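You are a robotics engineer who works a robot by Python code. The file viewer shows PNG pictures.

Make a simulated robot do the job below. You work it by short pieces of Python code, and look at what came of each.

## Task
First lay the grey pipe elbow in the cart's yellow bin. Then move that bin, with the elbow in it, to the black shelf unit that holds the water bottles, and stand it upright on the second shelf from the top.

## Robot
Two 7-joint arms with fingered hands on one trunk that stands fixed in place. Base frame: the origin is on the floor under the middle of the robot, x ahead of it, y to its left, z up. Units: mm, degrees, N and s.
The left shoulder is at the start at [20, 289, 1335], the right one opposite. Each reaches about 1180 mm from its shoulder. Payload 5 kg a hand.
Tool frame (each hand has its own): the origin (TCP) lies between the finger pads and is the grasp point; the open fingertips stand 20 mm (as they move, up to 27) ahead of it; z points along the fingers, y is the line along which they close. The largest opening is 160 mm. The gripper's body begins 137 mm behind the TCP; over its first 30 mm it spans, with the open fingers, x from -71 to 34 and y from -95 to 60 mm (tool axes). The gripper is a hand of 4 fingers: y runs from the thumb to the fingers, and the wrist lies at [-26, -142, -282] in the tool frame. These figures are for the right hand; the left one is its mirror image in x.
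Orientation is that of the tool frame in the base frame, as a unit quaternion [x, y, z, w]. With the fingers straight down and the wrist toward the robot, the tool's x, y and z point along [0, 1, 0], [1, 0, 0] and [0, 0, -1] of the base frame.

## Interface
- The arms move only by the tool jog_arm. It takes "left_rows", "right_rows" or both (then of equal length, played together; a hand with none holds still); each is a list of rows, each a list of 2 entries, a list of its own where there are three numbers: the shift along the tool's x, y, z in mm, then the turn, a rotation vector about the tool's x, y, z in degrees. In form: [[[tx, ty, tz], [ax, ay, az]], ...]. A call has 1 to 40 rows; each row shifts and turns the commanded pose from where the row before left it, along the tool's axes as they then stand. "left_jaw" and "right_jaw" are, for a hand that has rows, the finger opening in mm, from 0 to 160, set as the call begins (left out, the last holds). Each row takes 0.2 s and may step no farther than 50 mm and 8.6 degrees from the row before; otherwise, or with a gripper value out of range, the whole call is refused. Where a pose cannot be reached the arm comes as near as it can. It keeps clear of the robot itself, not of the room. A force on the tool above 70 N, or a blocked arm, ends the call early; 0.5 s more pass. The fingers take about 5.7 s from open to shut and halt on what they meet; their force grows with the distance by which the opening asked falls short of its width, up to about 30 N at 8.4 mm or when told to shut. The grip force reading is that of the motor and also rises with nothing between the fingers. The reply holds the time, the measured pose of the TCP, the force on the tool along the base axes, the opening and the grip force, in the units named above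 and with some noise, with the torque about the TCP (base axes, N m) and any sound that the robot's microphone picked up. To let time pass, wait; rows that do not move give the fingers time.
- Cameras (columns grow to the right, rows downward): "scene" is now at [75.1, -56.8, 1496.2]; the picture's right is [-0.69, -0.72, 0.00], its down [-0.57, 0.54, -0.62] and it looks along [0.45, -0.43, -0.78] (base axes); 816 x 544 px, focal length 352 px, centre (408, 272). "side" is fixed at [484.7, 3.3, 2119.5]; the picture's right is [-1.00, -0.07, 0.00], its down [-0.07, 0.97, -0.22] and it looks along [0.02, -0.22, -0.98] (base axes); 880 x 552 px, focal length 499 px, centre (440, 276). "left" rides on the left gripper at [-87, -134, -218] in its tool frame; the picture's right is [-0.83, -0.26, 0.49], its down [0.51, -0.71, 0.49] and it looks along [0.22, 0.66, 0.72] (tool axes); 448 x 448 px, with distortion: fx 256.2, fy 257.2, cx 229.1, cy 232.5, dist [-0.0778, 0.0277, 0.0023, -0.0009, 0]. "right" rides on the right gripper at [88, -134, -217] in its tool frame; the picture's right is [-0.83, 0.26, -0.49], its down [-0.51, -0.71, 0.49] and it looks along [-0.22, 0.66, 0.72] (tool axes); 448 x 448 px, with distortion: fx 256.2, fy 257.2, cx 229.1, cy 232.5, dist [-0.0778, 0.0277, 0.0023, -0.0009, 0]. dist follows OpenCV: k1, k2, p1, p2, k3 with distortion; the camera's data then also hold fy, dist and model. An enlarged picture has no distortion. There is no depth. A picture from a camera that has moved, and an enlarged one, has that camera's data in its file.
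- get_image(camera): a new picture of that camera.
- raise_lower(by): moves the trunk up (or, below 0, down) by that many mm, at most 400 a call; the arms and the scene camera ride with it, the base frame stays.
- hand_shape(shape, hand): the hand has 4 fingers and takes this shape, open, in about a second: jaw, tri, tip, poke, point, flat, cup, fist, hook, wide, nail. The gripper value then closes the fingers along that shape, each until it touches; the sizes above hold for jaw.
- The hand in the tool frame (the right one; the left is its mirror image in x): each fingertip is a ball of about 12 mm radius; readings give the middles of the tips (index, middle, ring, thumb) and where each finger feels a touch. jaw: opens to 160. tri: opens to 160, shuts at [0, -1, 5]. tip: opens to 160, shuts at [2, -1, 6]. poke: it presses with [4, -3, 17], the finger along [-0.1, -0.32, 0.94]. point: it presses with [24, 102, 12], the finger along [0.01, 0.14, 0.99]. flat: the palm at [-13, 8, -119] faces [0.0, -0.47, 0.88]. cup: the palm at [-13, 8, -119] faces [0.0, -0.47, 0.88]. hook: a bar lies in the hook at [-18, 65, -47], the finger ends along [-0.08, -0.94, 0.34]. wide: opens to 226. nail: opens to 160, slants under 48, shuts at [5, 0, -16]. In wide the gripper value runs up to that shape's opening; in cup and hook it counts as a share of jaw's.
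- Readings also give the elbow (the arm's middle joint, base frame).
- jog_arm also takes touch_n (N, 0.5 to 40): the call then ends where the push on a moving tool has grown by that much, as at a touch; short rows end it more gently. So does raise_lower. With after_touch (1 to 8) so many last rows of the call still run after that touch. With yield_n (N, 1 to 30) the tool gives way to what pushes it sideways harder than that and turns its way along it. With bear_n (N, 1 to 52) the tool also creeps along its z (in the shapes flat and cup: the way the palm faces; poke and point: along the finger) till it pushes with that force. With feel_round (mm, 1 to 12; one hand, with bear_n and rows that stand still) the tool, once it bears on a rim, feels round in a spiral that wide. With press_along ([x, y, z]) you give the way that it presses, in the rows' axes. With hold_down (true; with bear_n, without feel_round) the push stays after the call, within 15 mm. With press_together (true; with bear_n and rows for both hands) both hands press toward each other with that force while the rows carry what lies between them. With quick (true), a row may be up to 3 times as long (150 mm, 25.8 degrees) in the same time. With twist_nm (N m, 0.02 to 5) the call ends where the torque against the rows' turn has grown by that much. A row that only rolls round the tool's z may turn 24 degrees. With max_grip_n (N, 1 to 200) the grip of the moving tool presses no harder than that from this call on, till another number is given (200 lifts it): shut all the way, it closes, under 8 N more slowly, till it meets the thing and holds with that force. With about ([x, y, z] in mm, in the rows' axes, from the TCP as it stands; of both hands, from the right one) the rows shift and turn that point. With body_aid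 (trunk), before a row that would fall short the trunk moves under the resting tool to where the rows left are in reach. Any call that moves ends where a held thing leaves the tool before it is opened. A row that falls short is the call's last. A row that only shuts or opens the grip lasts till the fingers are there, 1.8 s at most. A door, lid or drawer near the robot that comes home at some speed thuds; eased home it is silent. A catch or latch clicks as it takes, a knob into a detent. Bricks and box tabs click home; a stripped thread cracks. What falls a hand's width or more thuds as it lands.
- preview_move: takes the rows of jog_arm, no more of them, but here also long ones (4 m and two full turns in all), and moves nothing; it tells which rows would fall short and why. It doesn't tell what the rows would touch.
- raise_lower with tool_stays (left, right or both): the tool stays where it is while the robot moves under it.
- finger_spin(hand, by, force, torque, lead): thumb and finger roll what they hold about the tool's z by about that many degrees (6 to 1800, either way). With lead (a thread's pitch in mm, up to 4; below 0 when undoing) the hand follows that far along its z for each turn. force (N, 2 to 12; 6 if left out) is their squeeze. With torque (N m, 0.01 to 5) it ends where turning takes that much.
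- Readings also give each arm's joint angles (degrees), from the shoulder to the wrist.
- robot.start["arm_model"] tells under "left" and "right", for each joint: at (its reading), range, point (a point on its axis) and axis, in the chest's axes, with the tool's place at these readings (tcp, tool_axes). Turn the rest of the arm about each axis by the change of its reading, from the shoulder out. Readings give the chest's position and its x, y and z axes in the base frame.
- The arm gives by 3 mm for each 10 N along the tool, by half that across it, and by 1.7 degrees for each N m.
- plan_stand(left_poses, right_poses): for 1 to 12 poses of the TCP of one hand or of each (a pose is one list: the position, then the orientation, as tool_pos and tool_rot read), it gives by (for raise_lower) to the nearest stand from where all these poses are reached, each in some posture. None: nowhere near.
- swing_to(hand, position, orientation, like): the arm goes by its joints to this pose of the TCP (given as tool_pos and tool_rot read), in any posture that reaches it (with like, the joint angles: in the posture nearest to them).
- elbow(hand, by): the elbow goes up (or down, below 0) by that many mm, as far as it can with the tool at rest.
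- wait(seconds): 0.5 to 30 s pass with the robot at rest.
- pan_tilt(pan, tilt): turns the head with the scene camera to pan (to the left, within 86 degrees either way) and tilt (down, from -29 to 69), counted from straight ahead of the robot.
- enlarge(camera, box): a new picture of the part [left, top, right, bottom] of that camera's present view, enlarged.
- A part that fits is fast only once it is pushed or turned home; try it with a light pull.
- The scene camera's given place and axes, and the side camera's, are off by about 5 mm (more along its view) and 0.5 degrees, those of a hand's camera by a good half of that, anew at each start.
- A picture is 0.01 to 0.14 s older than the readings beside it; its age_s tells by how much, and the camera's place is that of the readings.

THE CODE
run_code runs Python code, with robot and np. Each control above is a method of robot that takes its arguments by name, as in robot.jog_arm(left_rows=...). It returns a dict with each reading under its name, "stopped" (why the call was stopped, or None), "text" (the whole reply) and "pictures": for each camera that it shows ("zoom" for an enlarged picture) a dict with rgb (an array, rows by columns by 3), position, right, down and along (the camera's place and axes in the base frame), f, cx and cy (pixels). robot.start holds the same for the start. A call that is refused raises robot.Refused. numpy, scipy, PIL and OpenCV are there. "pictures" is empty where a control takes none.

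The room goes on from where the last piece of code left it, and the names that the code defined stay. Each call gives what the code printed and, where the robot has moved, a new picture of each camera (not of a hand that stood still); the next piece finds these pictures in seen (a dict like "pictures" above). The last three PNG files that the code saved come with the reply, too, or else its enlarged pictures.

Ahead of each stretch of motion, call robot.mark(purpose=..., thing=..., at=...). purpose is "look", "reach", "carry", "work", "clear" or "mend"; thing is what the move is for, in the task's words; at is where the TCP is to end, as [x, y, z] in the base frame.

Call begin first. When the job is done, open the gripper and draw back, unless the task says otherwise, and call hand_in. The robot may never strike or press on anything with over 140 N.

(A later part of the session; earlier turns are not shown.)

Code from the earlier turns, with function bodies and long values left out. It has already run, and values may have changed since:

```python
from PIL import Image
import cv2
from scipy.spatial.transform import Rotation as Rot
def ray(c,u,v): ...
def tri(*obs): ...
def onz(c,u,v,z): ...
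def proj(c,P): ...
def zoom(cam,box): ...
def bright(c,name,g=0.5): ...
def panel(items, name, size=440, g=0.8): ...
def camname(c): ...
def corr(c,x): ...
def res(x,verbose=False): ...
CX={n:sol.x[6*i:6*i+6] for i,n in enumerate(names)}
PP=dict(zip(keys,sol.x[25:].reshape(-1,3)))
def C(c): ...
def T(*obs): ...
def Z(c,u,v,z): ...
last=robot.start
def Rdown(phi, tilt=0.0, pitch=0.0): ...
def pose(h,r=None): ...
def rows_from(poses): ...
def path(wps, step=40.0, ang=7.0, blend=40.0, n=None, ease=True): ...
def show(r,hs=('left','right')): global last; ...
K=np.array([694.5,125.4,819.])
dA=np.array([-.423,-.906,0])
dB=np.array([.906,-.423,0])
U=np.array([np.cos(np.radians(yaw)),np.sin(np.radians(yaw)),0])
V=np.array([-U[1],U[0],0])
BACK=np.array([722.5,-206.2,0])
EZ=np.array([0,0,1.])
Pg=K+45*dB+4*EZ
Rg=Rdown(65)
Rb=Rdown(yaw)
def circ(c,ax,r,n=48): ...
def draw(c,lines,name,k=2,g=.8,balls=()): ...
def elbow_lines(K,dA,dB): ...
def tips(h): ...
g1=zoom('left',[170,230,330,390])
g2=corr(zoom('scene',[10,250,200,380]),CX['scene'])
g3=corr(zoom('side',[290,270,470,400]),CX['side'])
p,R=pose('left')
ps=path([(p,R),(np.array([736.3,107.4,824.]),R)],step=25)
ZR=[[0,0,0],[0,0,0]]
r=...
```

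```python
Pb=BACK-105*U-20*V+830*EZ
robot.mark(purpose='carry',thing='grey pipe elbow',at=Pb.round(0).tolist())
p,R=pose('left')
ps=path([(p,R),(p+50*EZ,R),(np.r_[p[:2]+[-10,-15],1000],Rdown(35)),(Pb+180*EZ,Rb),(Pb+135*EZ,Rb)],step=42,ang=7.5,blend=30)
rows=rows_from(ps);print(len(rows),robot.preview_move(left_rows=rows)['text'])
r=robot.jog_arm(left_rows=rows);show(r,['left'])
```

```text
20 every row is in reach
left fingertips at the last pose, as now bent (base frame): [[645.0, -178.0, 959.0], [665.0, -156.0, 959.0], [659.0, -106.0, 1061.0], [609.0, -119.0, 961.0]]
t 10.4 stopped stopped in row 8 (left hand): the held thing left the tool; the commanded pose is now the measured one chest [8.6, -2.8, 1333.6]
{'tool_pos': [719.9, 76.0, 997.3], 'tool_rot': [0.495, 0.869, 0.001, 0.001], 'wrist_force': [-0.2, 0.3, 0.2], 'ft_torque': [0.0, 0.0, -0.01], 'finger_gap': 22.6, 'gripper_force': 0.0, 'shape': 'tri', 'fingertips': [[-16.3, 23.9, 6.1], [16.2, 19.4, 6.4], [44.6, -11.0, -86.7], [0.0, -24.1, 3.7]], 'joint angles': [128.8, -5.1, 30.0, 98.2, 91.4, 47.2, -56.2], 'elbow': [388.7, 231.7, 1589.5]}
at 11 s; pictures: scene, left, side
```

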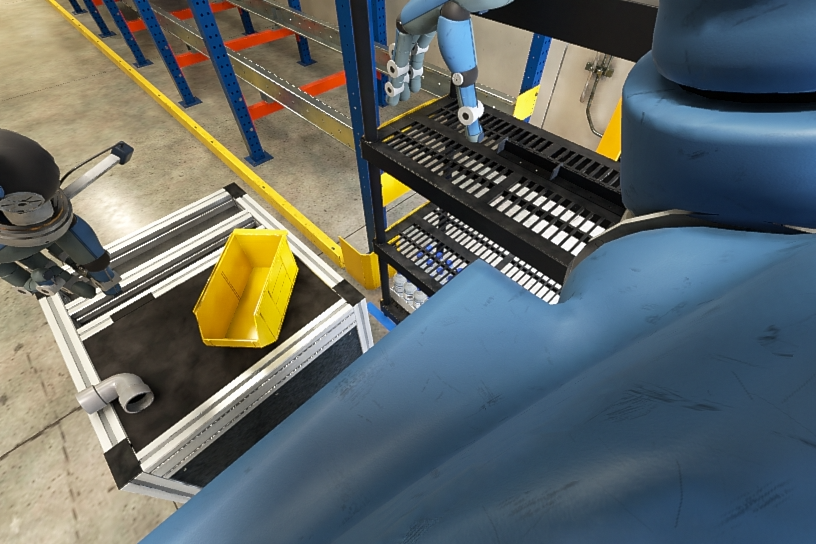

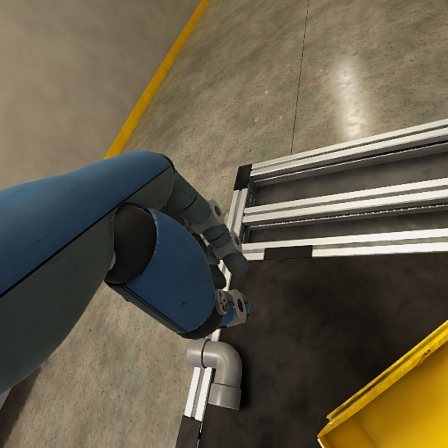

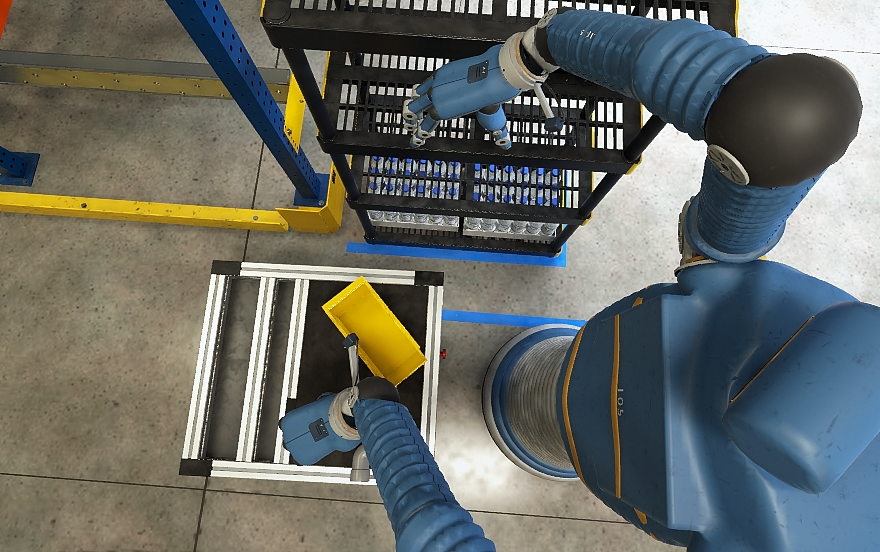

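```python
print(r['text'])
f1=zoom('scene',[55,350,175,440])
f2=zoom('side',[310,430,410,500])
f3=zoom('left',[165,320,265,420])
print(f1['position'],f3['position'])
```

```text
t: 10.4
left_tool_pos: [719.9, 76.0, 997.3]
left_tool_rot: [0.495, 0.869, 0.001, 0.001]
left_wrist_force: [-0.2, 0.3, 0.2]
left_ft_torque: [0.0, 0.0, -0.01]
left_finger_gap: 22.6
left_gripper_force: 0.0
left_shape: tri
left_fingertips: [[-16.3, 23.9, 6.1], [16.2, 19.4, 6.4], [44.6, -11.0, -86.7], [0.0, -24.1, 3.7]]
left_joint angles: [128.8, -5.1, 30.0, 98.2, 91.4, 47.2, -56.2]
left_elbow: [388.7, 231.7, 1589.5]
right_tool_pos: [475.0, -506.5, 1191.7]
right_tool_rot: [0.707, 0.707, 0.0, -0.002]
right_wrist_force: [-0.1, 0.0, 0.2]
right_ft_torque: [0.0, 0.02, 0.0]
right_finger_gap: 159.5
right_gripper_force: 0.1
right_shape: jaw
right_fingertips: [[10.9, 91.7, 5.2], [-19.0, 91.6, 5.8], [-47.5, 93.2, 0.0], [0.3, -92.6, 2.5]]
right_joint angles: [159.5, -9.8, -50.0, 132.3, -95.6, 45.2, 71.5]
right_elbow: [195.5, -238.4, 1744.8]
left joints allow a turn about the tool's z of: [190.0, -110.0]
trunk travel left (down, up): [-337.0, 353.0]
chest position: [8.6, -2.8, 1333.6]
chest axes: [[1.0, 0.0, -0.0065], [0.0001, 1.0, 0.0021], [0.0065, -0.0021, 1.0]]
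head pan, tilt: [-43.8, 51.4]
stopped in row 8 (left hand): the held thing left the tool; the commanded pose is now the measured one
[  76.1  -57.  1496.1] [ 651.   -66.7 1214.7]
at 11 s; pictures: 056_zoom.png, 057_zoom.png, 058_zoom.png
```

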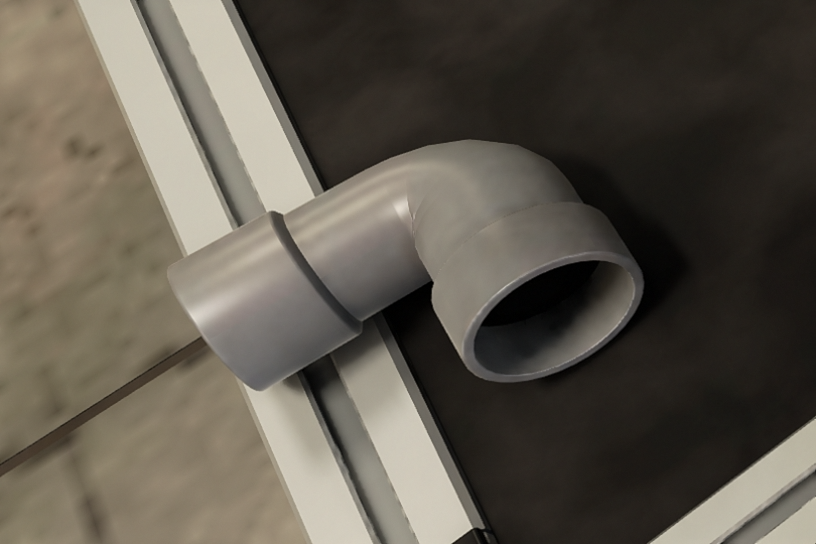

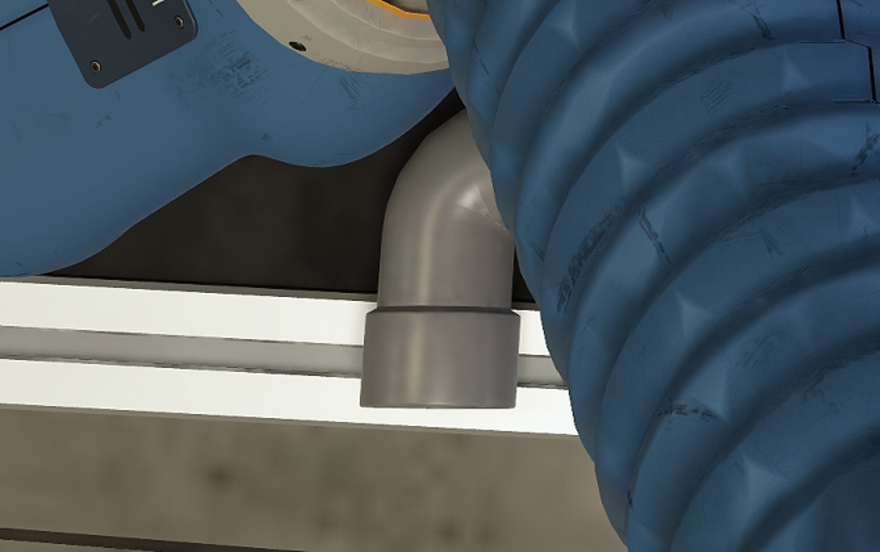

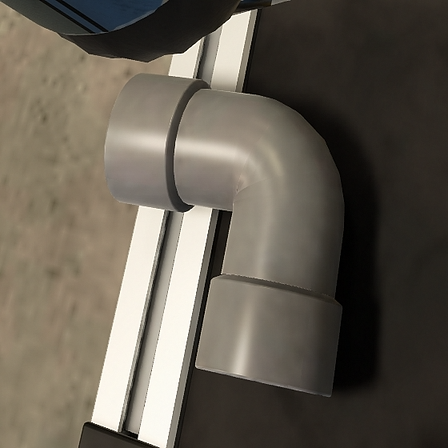

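```python
def ontool(c,u,v,p,R,x):
    o,d=ray(c,u,v);o=R.inv().apply(o-p);d=R.inv().apply(d);return (o+d*(x-o[0])/d[0]).round(1)
pg=np.array([737.1,107.1,886.6]);Rgg=Rot.from_quat([0.215,0.977,-0.002,0.0])
for n,(u,v,x) in {'thumb IP':(852,380,14),'thumb MCP':(745,285,10),'mid PIP':(213,527,30),'ring PIP':(380,584,62),'ring DIP':(543,503,60),'idx PIP':(315,408,1),'idx DIP':(425,468,-1)}.items():
    print(n,ontool(g2,u/1.5,v/1.5,pg,Rgg,x))
k1=corr(zoom('scene',[0,215,150,315]),CX['scene']);draw(k1,[],'k1.png',k=1.5,balls=tips('left'))
k2=zoom('left',[150,180,290,340]);draw(k2,[],'k2.png',balls=tips('left'))
F1=corr(f1,CX['scene']);F2=corr(f2,CX['side']);F3=f3
print('inner corner',tri((F1,412,208),(F2,490,205),(F3,238,190)))
print('mouth2',tri((F1,553,317),(F3,264,380)), onz(F1,553,317,819))
for z in (820,825):
    print(z,'leg1 socket side',[onz(F2,u,v,z) for u,v in [(366,313),(520,314),(360,405),(515,407)]])
    print(z,'leg2 socket left',[onz(F3,u,v,z) for u,v in [(211,279),(342,303),(196,367),(332,396)]])
```

```text
thumb IP [ 14.  -62.5 -29. ]
thumb MCP [ 10.  -59.5 -76.7]
mid PIP [ 30.   86.5 -55.2]
ring PIP [ 62.   41.7 -50.1]
ring DIP [ 60.   -6.9 -63.4]
idx PIP [  1.   63.3 -61.7]
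idx DIP [ -1.   61.3 -22.8]
inner corner (array([647.5, 169.8, 836.2]), [0.5, 2.2, 2.3])
mouth2 (array([594.3, 156.3, 817.7]), [0.4, 0.4]) [593.1 155.6 819. ]
820 leg1 socket side [array([682.8, 205.2, 820. ]), array([634.9, 202. , 820. ]), array([681.6, 232.1, 820. ]), array([633.6, 229.1, 820. ])]
820 leg2 socket left [array([619., 185., 820.]), array([623.2, 130.7, 820. ]), array([591.7, 183.7, 820. ]), array([596.7, 129. , 820. ])]
825 leg1 socket side [array([682. , 204.5, 825. ]), array([634.3, 201.2, 825. ]), array([680.8, 231.2, 825. ]), array([633. , 228.3, 825. ])]
825 leg2 socket left [array([619.4, 181.8, 825. ]), array([623.6, 128.2, 825. ]), array([592.5, 180.5, 825. ]), array([597.4, 126.5, 825. ])]
at 11 s; pictures: k1.png, k2.png
```

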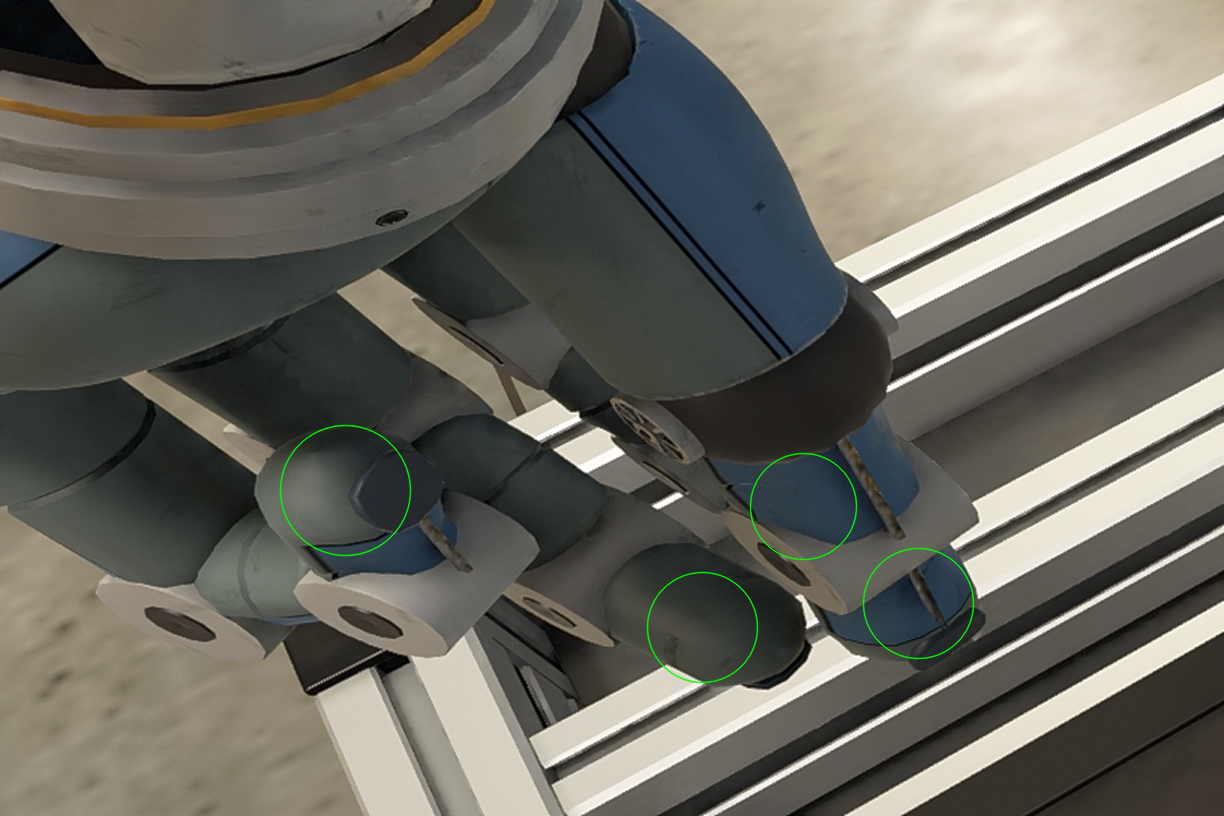

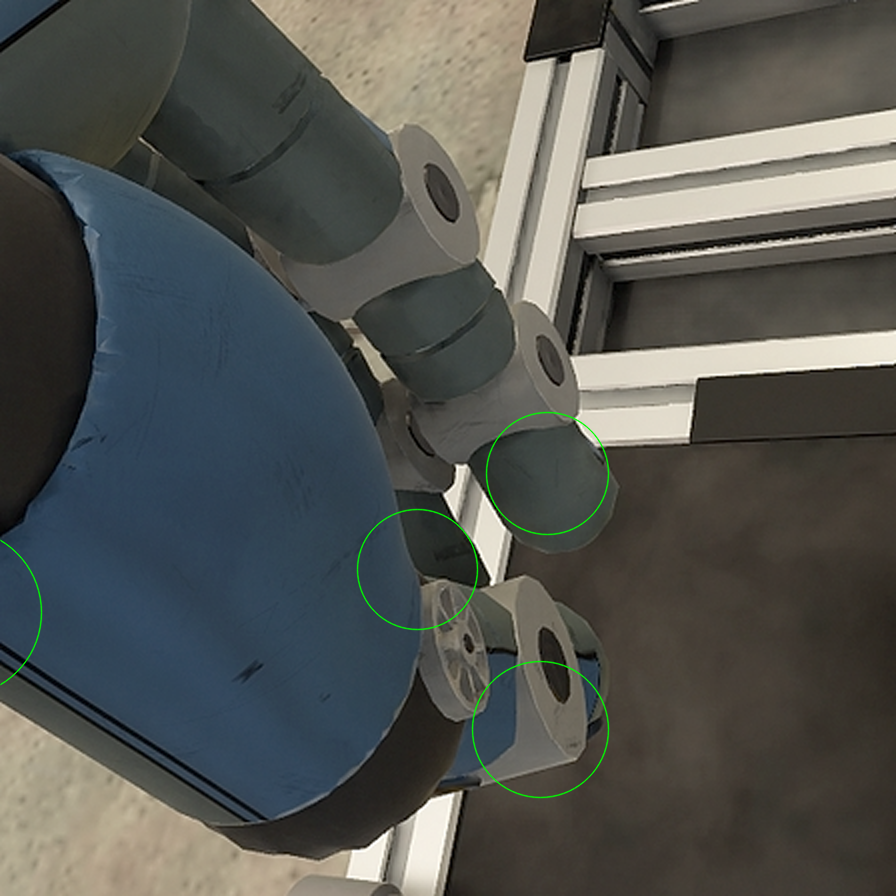

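```python
K2=np.array([662.5,160,820.]);d2=np.array([-.998,-.061,-.01]);d1=np.array([-.061,.995,.07])
Rg2=Rdown(-86.5);Pg2=K2+42*d2+Rg2.apply([0,1.5,0]);Pg2[2]=820
robot.mark(purpose='mend',thing='grey pipe elbow',at=Pg2.round(0).tolist())
cmd={'left':pose('left'),'right':pose('right')}
def go(h,wps,step=40.,ang=7.,blend=40.,n=None,ease=True,tail=0,**kw):
    ps=path([cmd[h]]+wps,step,ang,blend,n,ease);rows=rows_from(ps)+[ZR]*tail
    t=robot.preview_move(**{h+'_rows':rows})['text']
    if 'every row is in reach' not in t:
        print('NOT MOVED',t);return None
    r=robot.jog_arm(**{h+'_rows':rows},**kw);show(r,[h])
    cmd[h]=ps[-1] if r['stopped'] is None else pose(h)
    print('rows',len(rows),'meas-cmd',(pose(h)[0]-cmd[h][0]).round(1),[k for k in r if 'sound' in k or 'heard' in k])
    return r
r=go('left',[(Pg2+110*EZ,Rg2),(Pg2+58*EZ,Rg2)],ang=7.5,blend=30,left_jaw=68)
g1=zoom('left',[170,230,330,390]);draw(g1,elbow_lines(K2,d1,d2),'g1.png',balls=tips('left'))
g2=corr(zoom('scene',[20,310,200,430]),CX['scene']);draw(g2,elbow_lines(K2,d1,d2),'g2.png',k=1.5,balls=tips('left'))
print(r['text'])
```

```text
t 16.0 stopped None chest [8.3, -1.3, 1334.7]
{'tool_pos': [620.2, 154.3, 879.0], 'tool_rot': [1.0, 0.031, -0.001, 0.0], 'wrist_force': [1.0, 0.1, 0.1], 'ft_torque': [0.03, 0.04, 0.01], 'finger_gap': 67.0, 'gripper_force': 0.0, 'shape': 'tri', 'fingertips': [[-15.6, 45.7, 5.6], [14.8, 46.3, 6.3], [45.4, -11.1, -86.2], [0.2, -47.7, 5.0]], 'joint angles': [114.1, 24.9, 26.0, 94.8, 6.6, -26.4, -102.9], 'elbow': [410.1, 463.1, 1474.8]}
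rows 19 meas-cmd [-0.5 -1.6  1. ] []
t: 16.0
left_tool_pos: [620.2, 154.3, 879.0]
left_tool_rot: [1.0, 0.031, -0.001, 0.0]
left_wrist_force: [1.0, 0.1, 0.1]
left_ft_torque: [0.03, 0.04, 0.01]
left_finger_gap: 67.0
left_gripper_force: 0.0
left_shape: tri
left_fingertips: [[-15.6, 45.7, 5.6], [14.8, 46.3, 6.3], [45.4, -11.1, -86.2], [0.2, -47.7, 5.0]]
left_joint angles: [114.1, 24.9, 26.0, 94.8, 6.6, -26.4, -102.9]
left_elbow: [410.1, 463.1, 1474.8]
right_tool_pos: [473.1, -504.9, 1190.5]
right_tool_rot: [0.707, 0.707, 0.0, -0.001]
right_wrist_force: [-0.9, 0.4, -0.3]
right_ft_torque: [-0.04, -0.02, 0.02]
right_finger_gap: 159.5
right_gripper_force: 0.1
right_shape: jaw
right_fingertips: [[10.9, 91.7, 5.2], [-19.0, 91.6, 5.8], [-47.5, 93.2, 0.0], [0.3, -92.6, 2.5]]
right_joint angles: [159.5, -9.6, -50.1, 132.3, -95.6, 45.2, 71.3]
right_elbow: [197.9, -243.7, 1746.4]
left joints allow a turn about the tool's z of: [140.0, -360.0]
trunk travel left (down, up): [-337.0, 353.0]
chest position: [8.3, -1.3, 1334.7]
chest axes: [[1.0, 0.0, -0.0067], [0.0, 1.0, 0.0005], [0.0067, -0.0005, 1.0]]
head pan, tilt: [-43.8, 51.4]
at 16 s; pictures: scene, left, side, g1.png, g2.png
```

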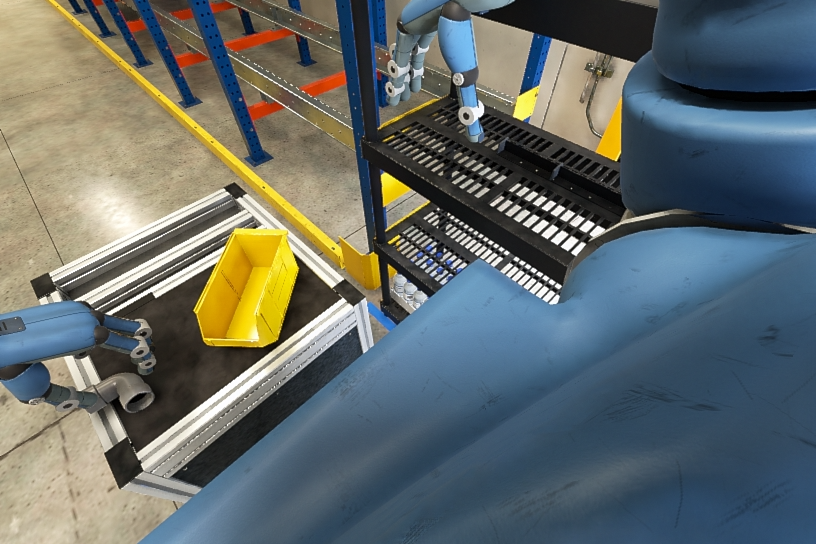

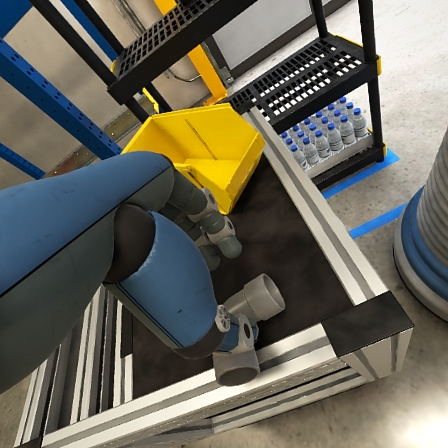

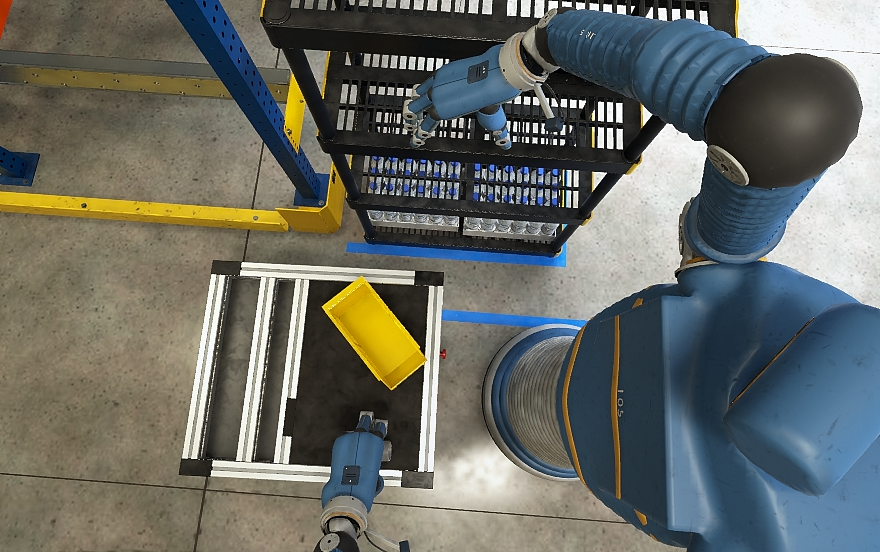

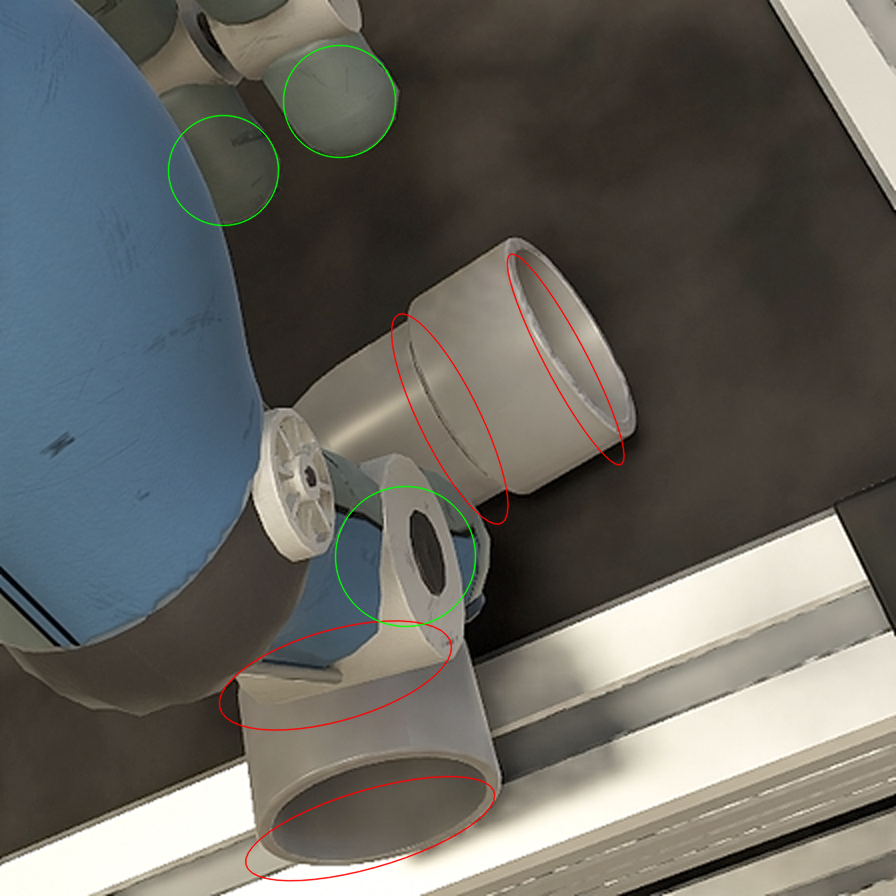

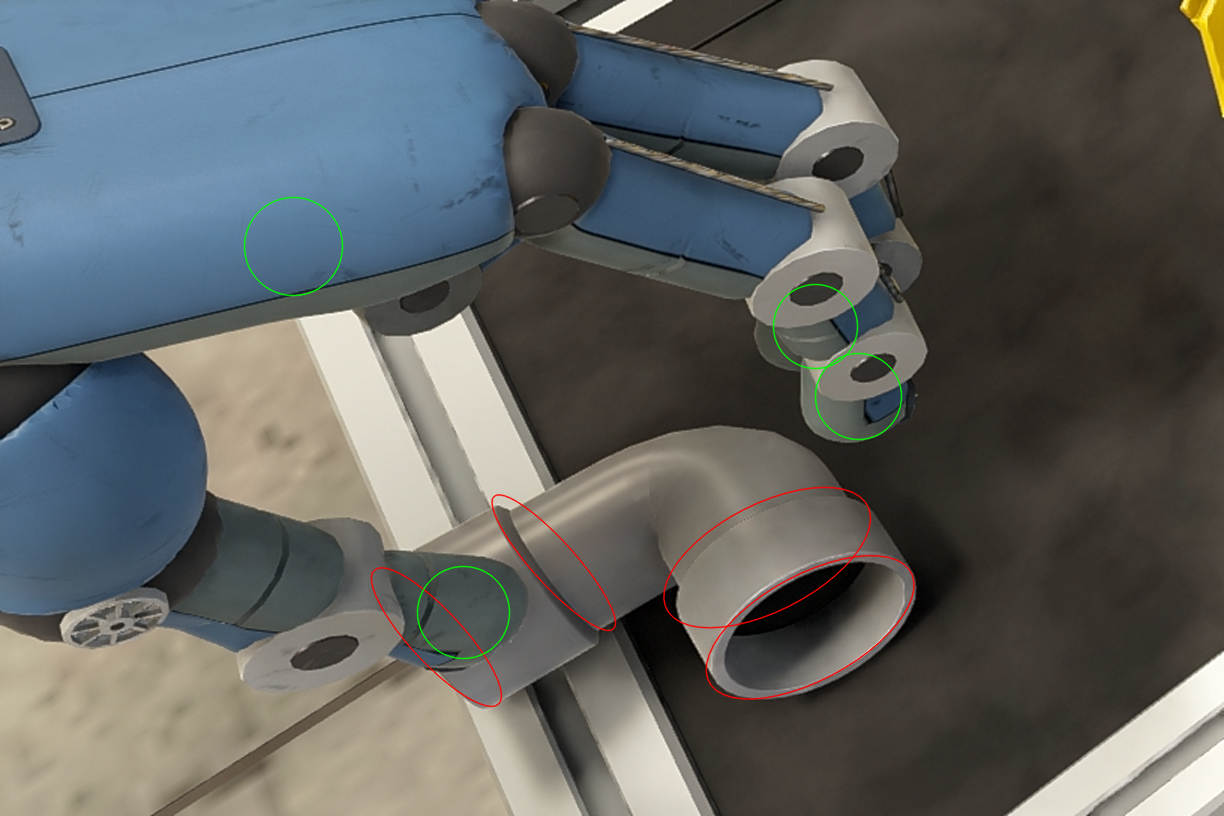

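```python
g4=zoom('left',[290,250,440,400]);cap=np.array([PP[k] for k in('m1','m2','m3','m4','m1')])
draw(g4,[cap,np.array([PP['m2'],PP['l3']]),np.array([PP['m3'],PP['n3']])],'g4.png')
g5=zoom('left',[110,70,290,250]);cap=np.array([PP[k] for k in('n1','n2','n3','n4','n1')])
def bin_lines(B,U,z0=795.):
    V=np.array([-U[1],U[0],0]);f=lambda a,b,z:B*[1,1,0]-a*U+b*V+(z0+z)*EZ
    return [np.array([f(210,55,123),f(0,55,123),f(0,-55,123),f(210,-55,123),f(241,-56,73),f(241,56,73),f(210,55,123)]),np.array([f(-19,61.5,123),f(-19,-61.5,123)]),np.array([f(0,53,3),f(0,-53,3),f(201,-53,3),f(201,53,3),f(0,53,3)])]
draw(g5,[cap]+bin_lines(BACK,U),'g5.png')
print(tri((g2,812/1.5,625/1.5),(g1,571/2,338/2)))
```

```text
(array([589.4, 154.4, 823.8]), [0.4, 0.4])
at 16 s; pictures: g4.png, g5.png
```

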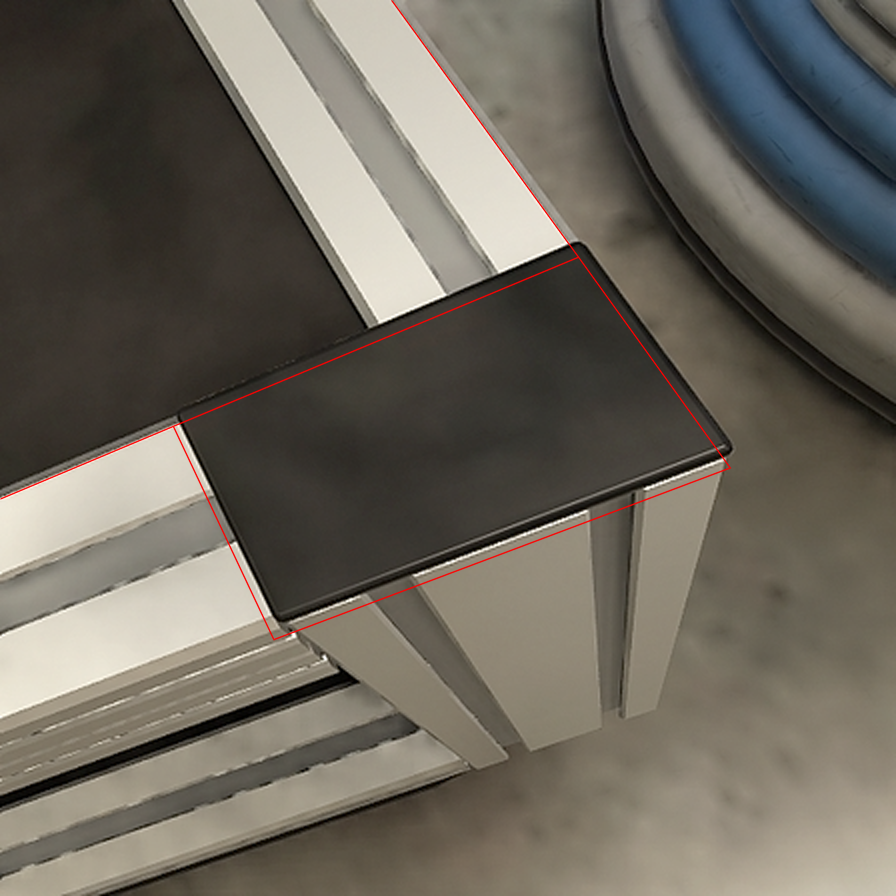

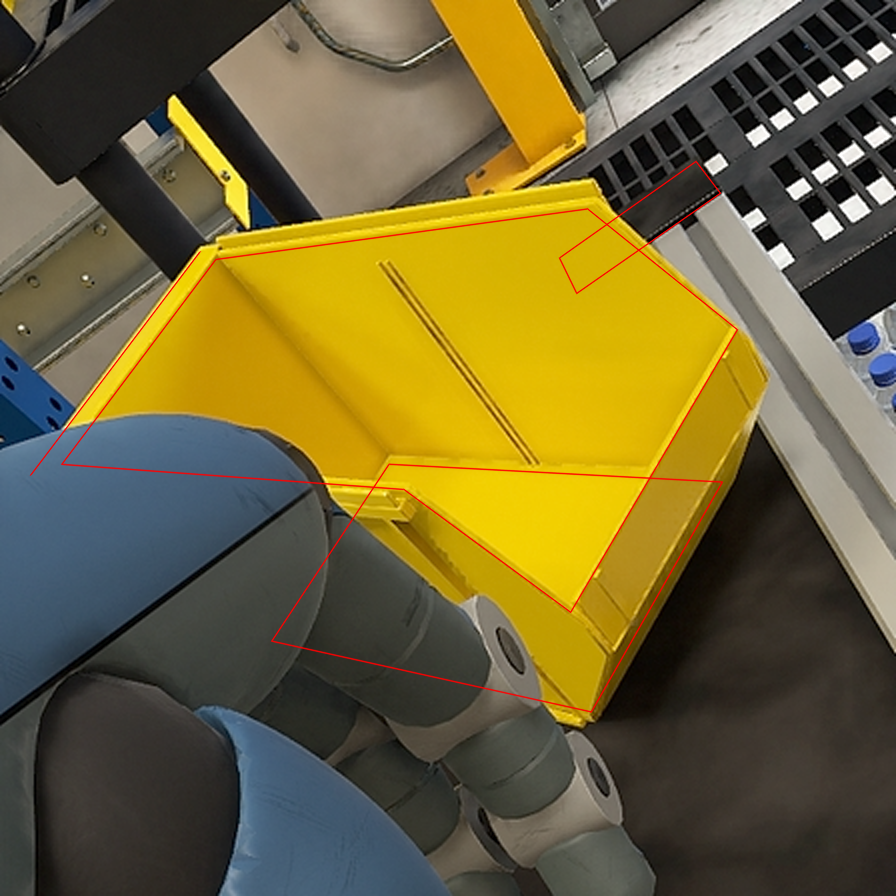

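```python
K2=np.array([661.2,159.2,820.])
Pg2=K2+42.5*d2+np.array([.5,0.3,0]);Pg2[2]=819.5
r=go('left',[(Pg2+14*EZ,Rg2)],step=25,left_jaw=63)
r=go('left',[(Pg2,Rg2)],step=5,ease=False,touch_n=4)
if r['stopped'] is None:
    r=go('left',[(Pg2-6.5*d2,Rg2)],n=2,left_jaw=54)
    r=robot.jog_arm(left_rows=[ZR],left_jaw=0,max_grip_n=14);show(r,['left'])
g1=zoom('left',[170,230,330,390]);draw(g1,elbow_lines(K2,d1,d2),'g1.png',balls=tips('left'))
g2=corr(zoom('scene',[40,335,190,435]),CX['scene']);draw(g2,elbow_lines(K2,d1,d2),'g2.png',k=1.5,balls=tips('left'))
```

```text
t 17.2 stopped None chest [8.5, -1.2, 1334.7]
{'tool_pos': [619.4, 156.4, 833.9], 'tool_rot': [1.0, 0.03, -0.002, -0.001], 'wrist_force': [0.5, 0.7, 0.4], 'ft_torque': [-0.02, 0.01, 0.0], 'finger_gap': 62.0, 'gripper_force': 0.0, 'shape': 'tri', 'fingertips': [[-14.7, 43.4, 7.3], [16.0, 43.5, 5.6], [45.0, -10.7, -86.6], [0.3, -45.1, 5.5]], 'joint angles': [108.6, 25.2, 27.5, 92.2, 5.8, -24.9, -104.7], 'elbow': [422.0, 465.0, 1439.2]}
rows 4 meas-cmd [ 0.1 -0.5  0.4] []
t 18.7 stopped stopped in row 3 (left hand): the force on the tool changed by as much as was asked; the commanded pose now lies on the row's line, as far along as the tool got chest [8.2, -1.3, 1334.7]
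{'tool_pos': [619.2, 155.4, 819.4], 'tool_rot': [1.0, 0.03, -0.001, -0.003], 'wrist_force': [-0.2, 0.8, 2.1], 'ft_torque': [0.12, -0.01, -0.02], 'finger_gap': 62.9, 'gripper_force': 0.1, 'shape': 'tri', 'fingertips': [[-14.7, 43.4, 7.3], [16.0, 43.5, 5.6], [45.0, -10.7, -86.6], [0.0, -47.2, 4.8]], 'touch': [None, None, None, [-6.6, -52.3, 20.4]], 'joint angles': [106.9, 25.0, 28.0, 91.0, 5.5, -24.4, -105.2], 'elbow': [420.6, 466.4, 1428.6]}
rows 3 meas-cmd [0. 0. 0.] []
at 19 s; pictures: scene, left, side, g1.png, g2.png
```

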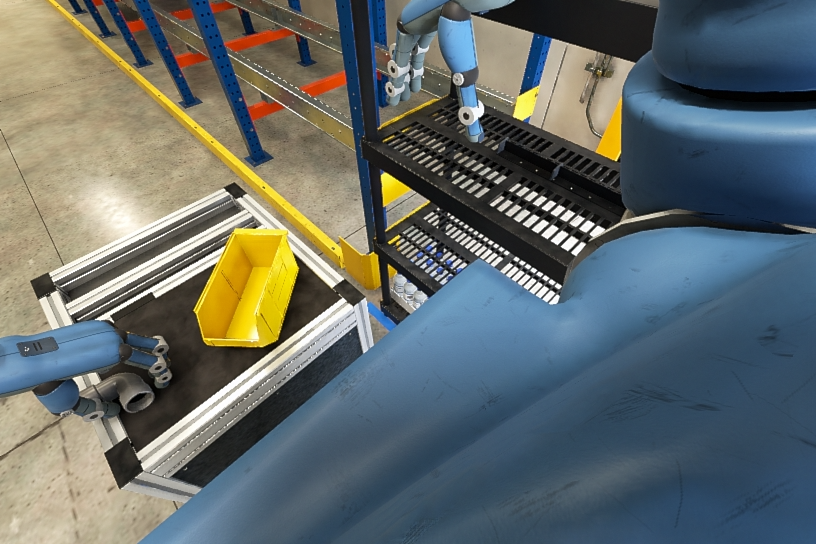

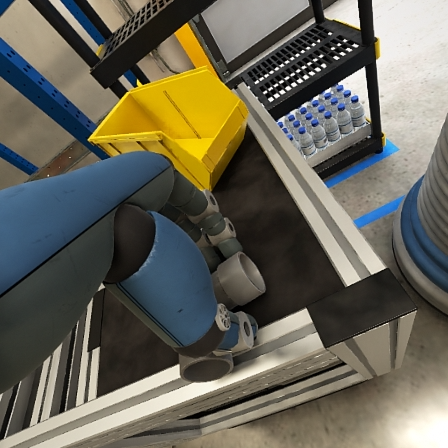

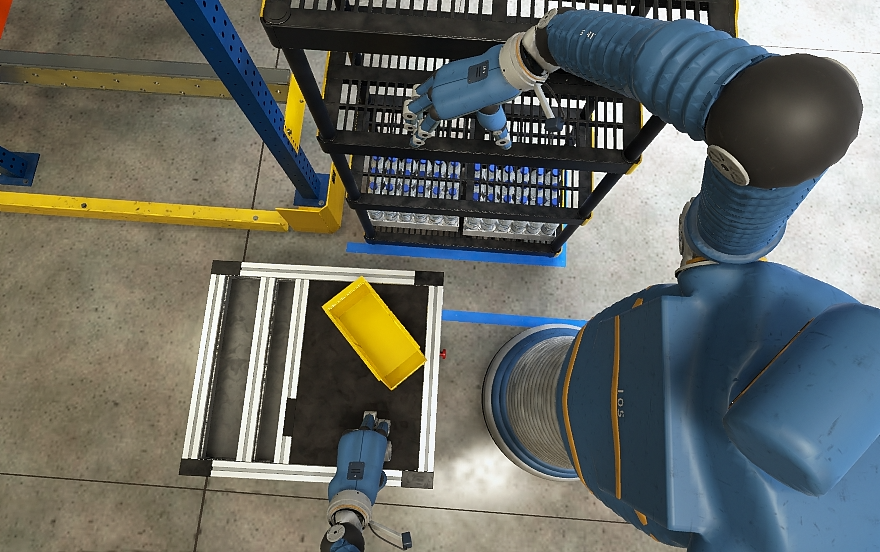

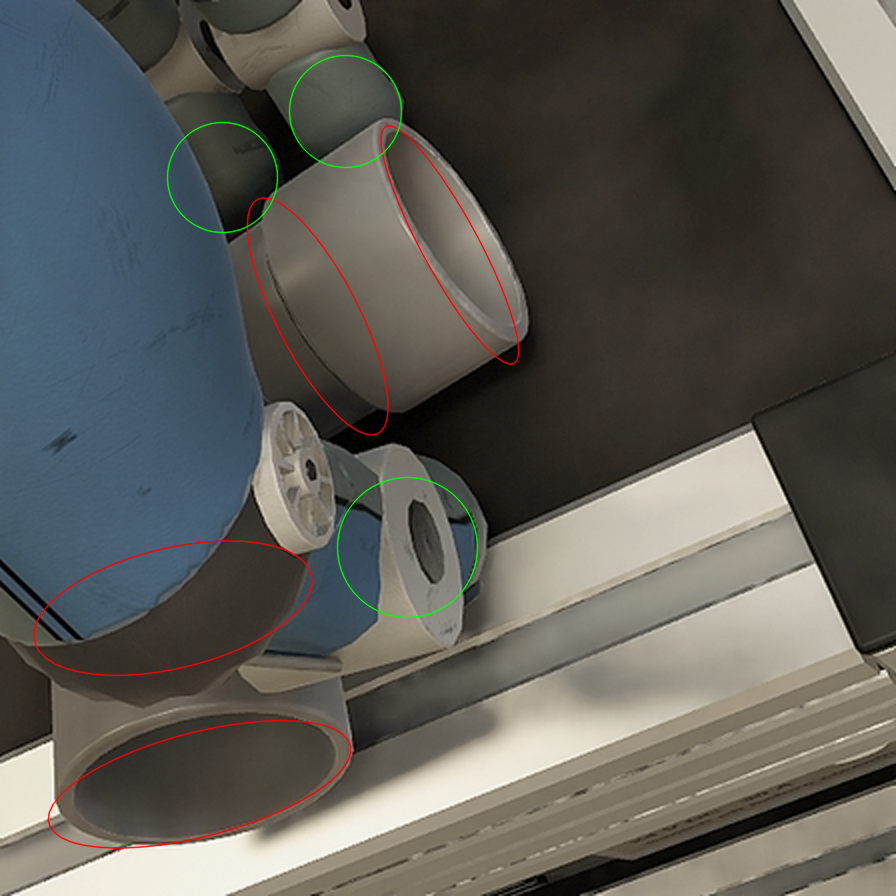

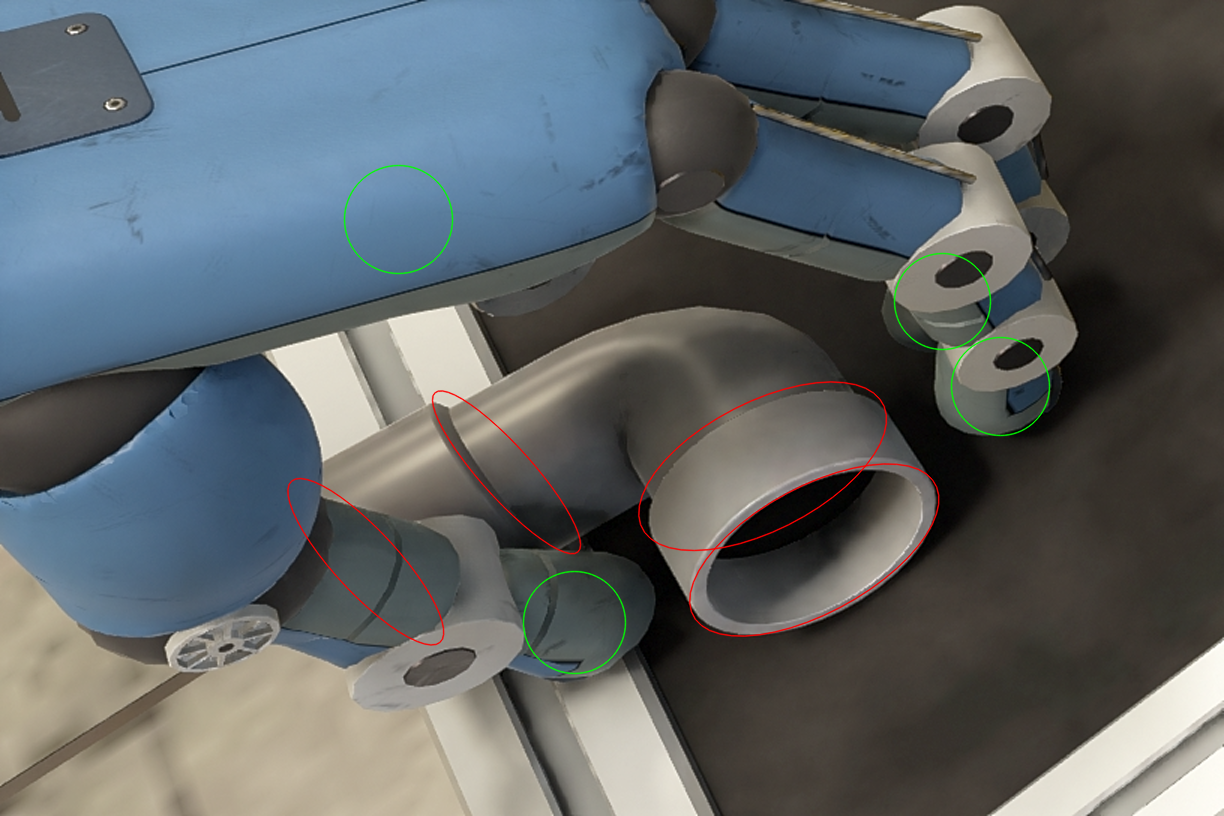

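```python
p,R=cmd['left']
r=go('left',[(p-7*d2+1.5*EZ,R)],n=2,left_jaw=56)
r=robot.jog_arm(left_rows=[ZR],left_jaw=0,max_grip_n=14);show(r,['left'])
g1=zoom('left',[170,230,330,390]);draw(g1,elbow_lines(K2,d1,d2),'g1.png',balls=tips('left'))
g2=corr(zoom('scene',[40,335,190,435]),CX['scene']);draw(g2,elbow_lines(K2,d1,d2),'g2.png',k=1.5,balls=tips('left'))
```

```text
t 19.7 stopped None chest [8.3, -1.3, 1334.7]
{'tool_pos': [626.1, 156.8, 820.5], 'tool_rot': [1.0, 0.031, -0.001, -0.001], 'wrist_force': [-0.4, 0.3, 0.7], 'ft_torque': [0.01, 0.01, 0.01], 'finger_gap': 55.3, 'gripper_force': 0.1, 'shape': 'tri', 'fingertips': [[-15.5, 39.6, 7.2], [15.8, 40.2, 5.9], [45.0, -10.7, -86.6], [-0.6, -42.9, 5.2]], 'joint angles': [106.7, 24.9, 28.2, 90.0, 5.5, -25.3, -105.0], 'elbow': [425.0, 460.7, 1423.1]}
rows 2 meas-cmd [-0.1  1.  -0.5] []
t 21.5 stopped None chest [8.4, -1.3, 1334.7]
{'tool_pos': [626.2, 157.0, 820.4], 'tool_rot': [1.0, 0.031, -0.001, -0.001], 'wrist_force': [-0.6, 0.5, -1.1], 'mean force': [-0.2, -0.2, 0.26], 'ft_torque': [-0.01, -0.05, 0.0], 'finger_gap': 38.0, 'gripper_force': 14.2, 'shape': 'tri', 'fingertips': [[-14.8, 30.8, 6.2], [15.7, 27.8, 6.0], [45.3, -9.4, -97.5], [-0.4, -32.5, 3.7]], 'touch': [[-14.7, 22.3, 5.3], [15.2, 18.4, 6.5], None, [-2.7, -26.9, 1.2]], 'joint angles': [106.7, 24.9, 28.2, 90.0, 5.5, -25.3, -105.0], 'elbow': [424.8, 461.7, 1422.9]}
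at 22 s; pictures: scene, left, side, g1.png, g2.png
```

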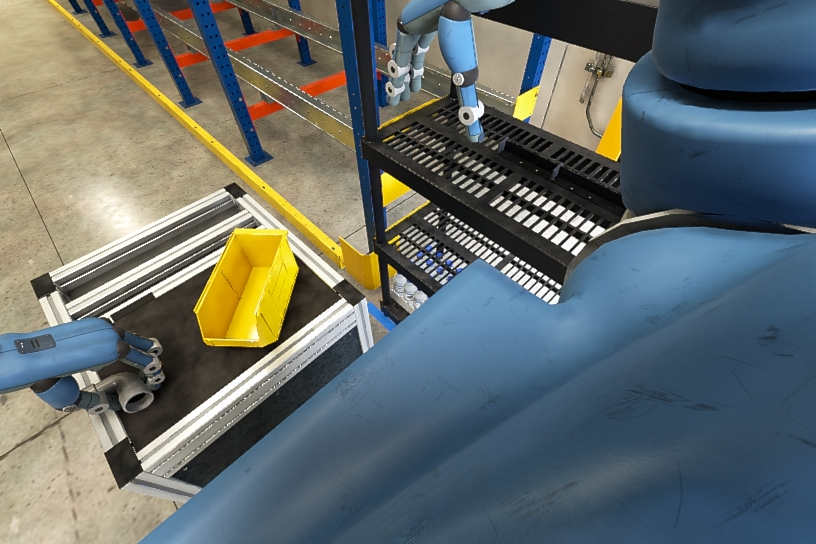

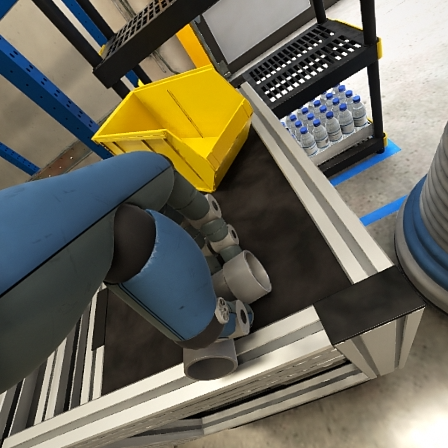

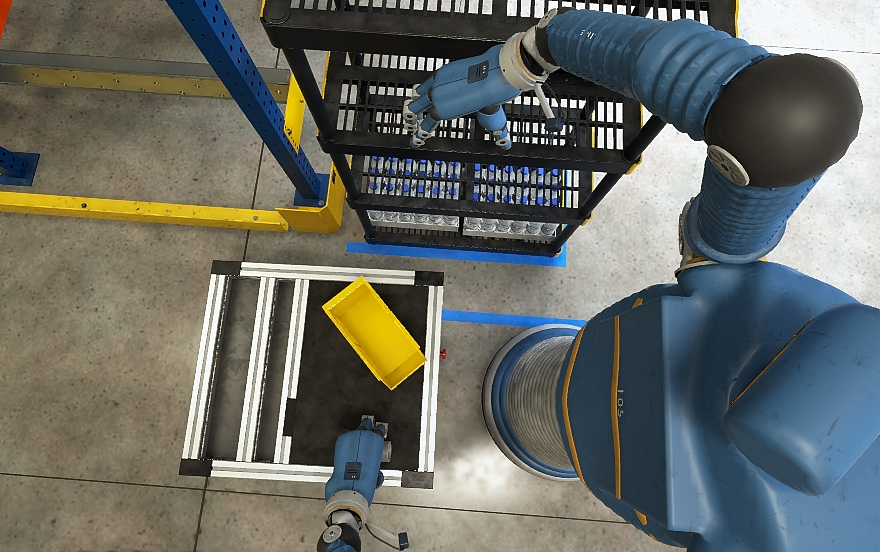

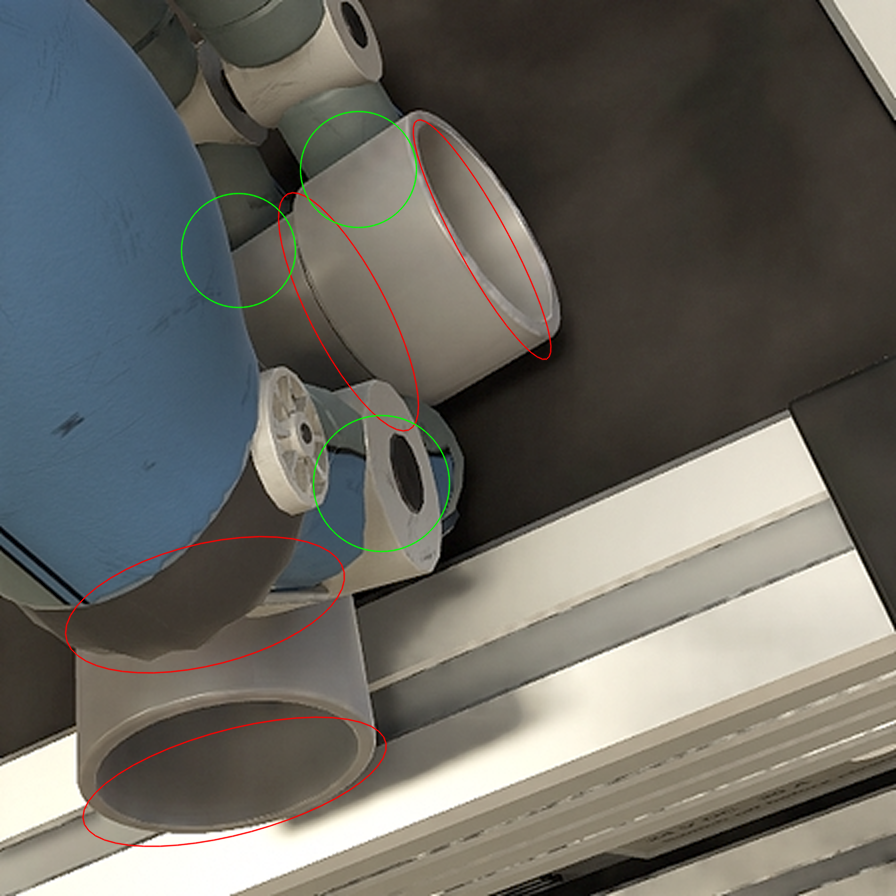

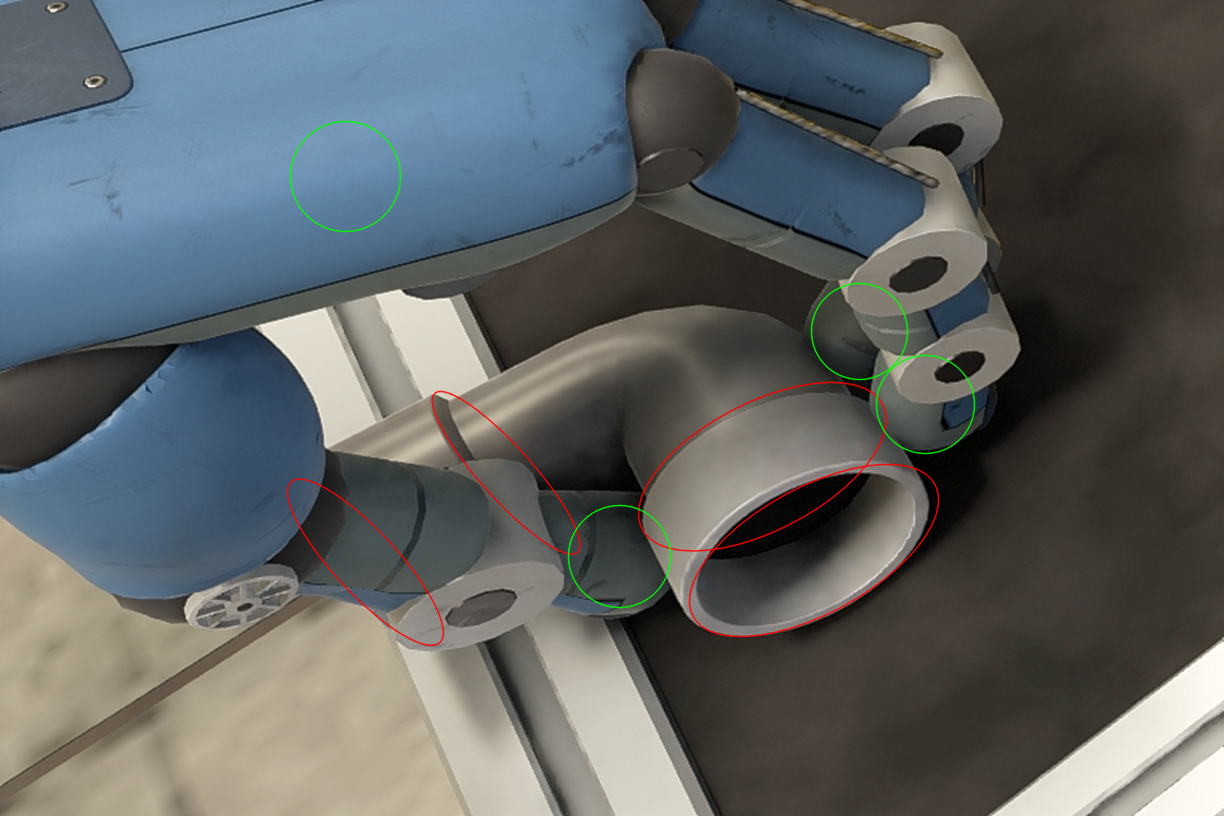

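```python
Pb=BACK-105*U-15*V+824*EZ
robot.mark(purpose='carry',thing='grey pipe elbow',at=Pb.round(0).tolist())
gA=g1;pA_,RA_=pose('left')
p,R=cmd['left']
r=go('left',[(p+[0,-3,12],R),(p+[0,-35,26],R)],step=10,blend=8,tail=4)
def in_tool(P,p0,R0):
    p,R=pose('left');return p+R.apply(R0.inv().apply(P-p0))
g1=zoom('left',[170,230,330,390]);draw(g1,[in_tool(L,pA_,RA_) for L in elbow_lines(K2,d1,d2)],'g1.png',balls=tips('left'))
```

```text
t 23.9 stopped None chest [8.4, -1.6, 1334.7]
{'tool_pos': [625.4, 124.2, 848.7], 'tool_rot': [1.0, 0.031, -0.001, -0.001], 'wrist_force': [-0.1, 0.0, -0.5], 'mean force': [0.41, 0.3, -0.44], 'ft_torque': [-0.05, 0.05, 0.02], 'finger_gap': 38.0, 'gripper_force': 14.2, 'shape': 'tri', 'fingertips': [[-14.8, 30.8, 6.2], [15.7, 27.8, 6.0], [45.0, -8.1, -102.8], [-0.4, -32.5, 3.7]], 'touch': [[-15.3, 22.7, 6.1], [14.6, 18.4, 6.9], None, [-3.5, -26.9, -0.5]], 'joint angles': [109.5, 22.1, 28.6, 91.9, 6.2, -24.2, -101.7], 'elbow': [426.0, 440.7, 1445.5]}
rows 11 meas-cmd [-0.8  3.4  1.7] []
at 24 s; pictures: scene, left, side, g1.png
```

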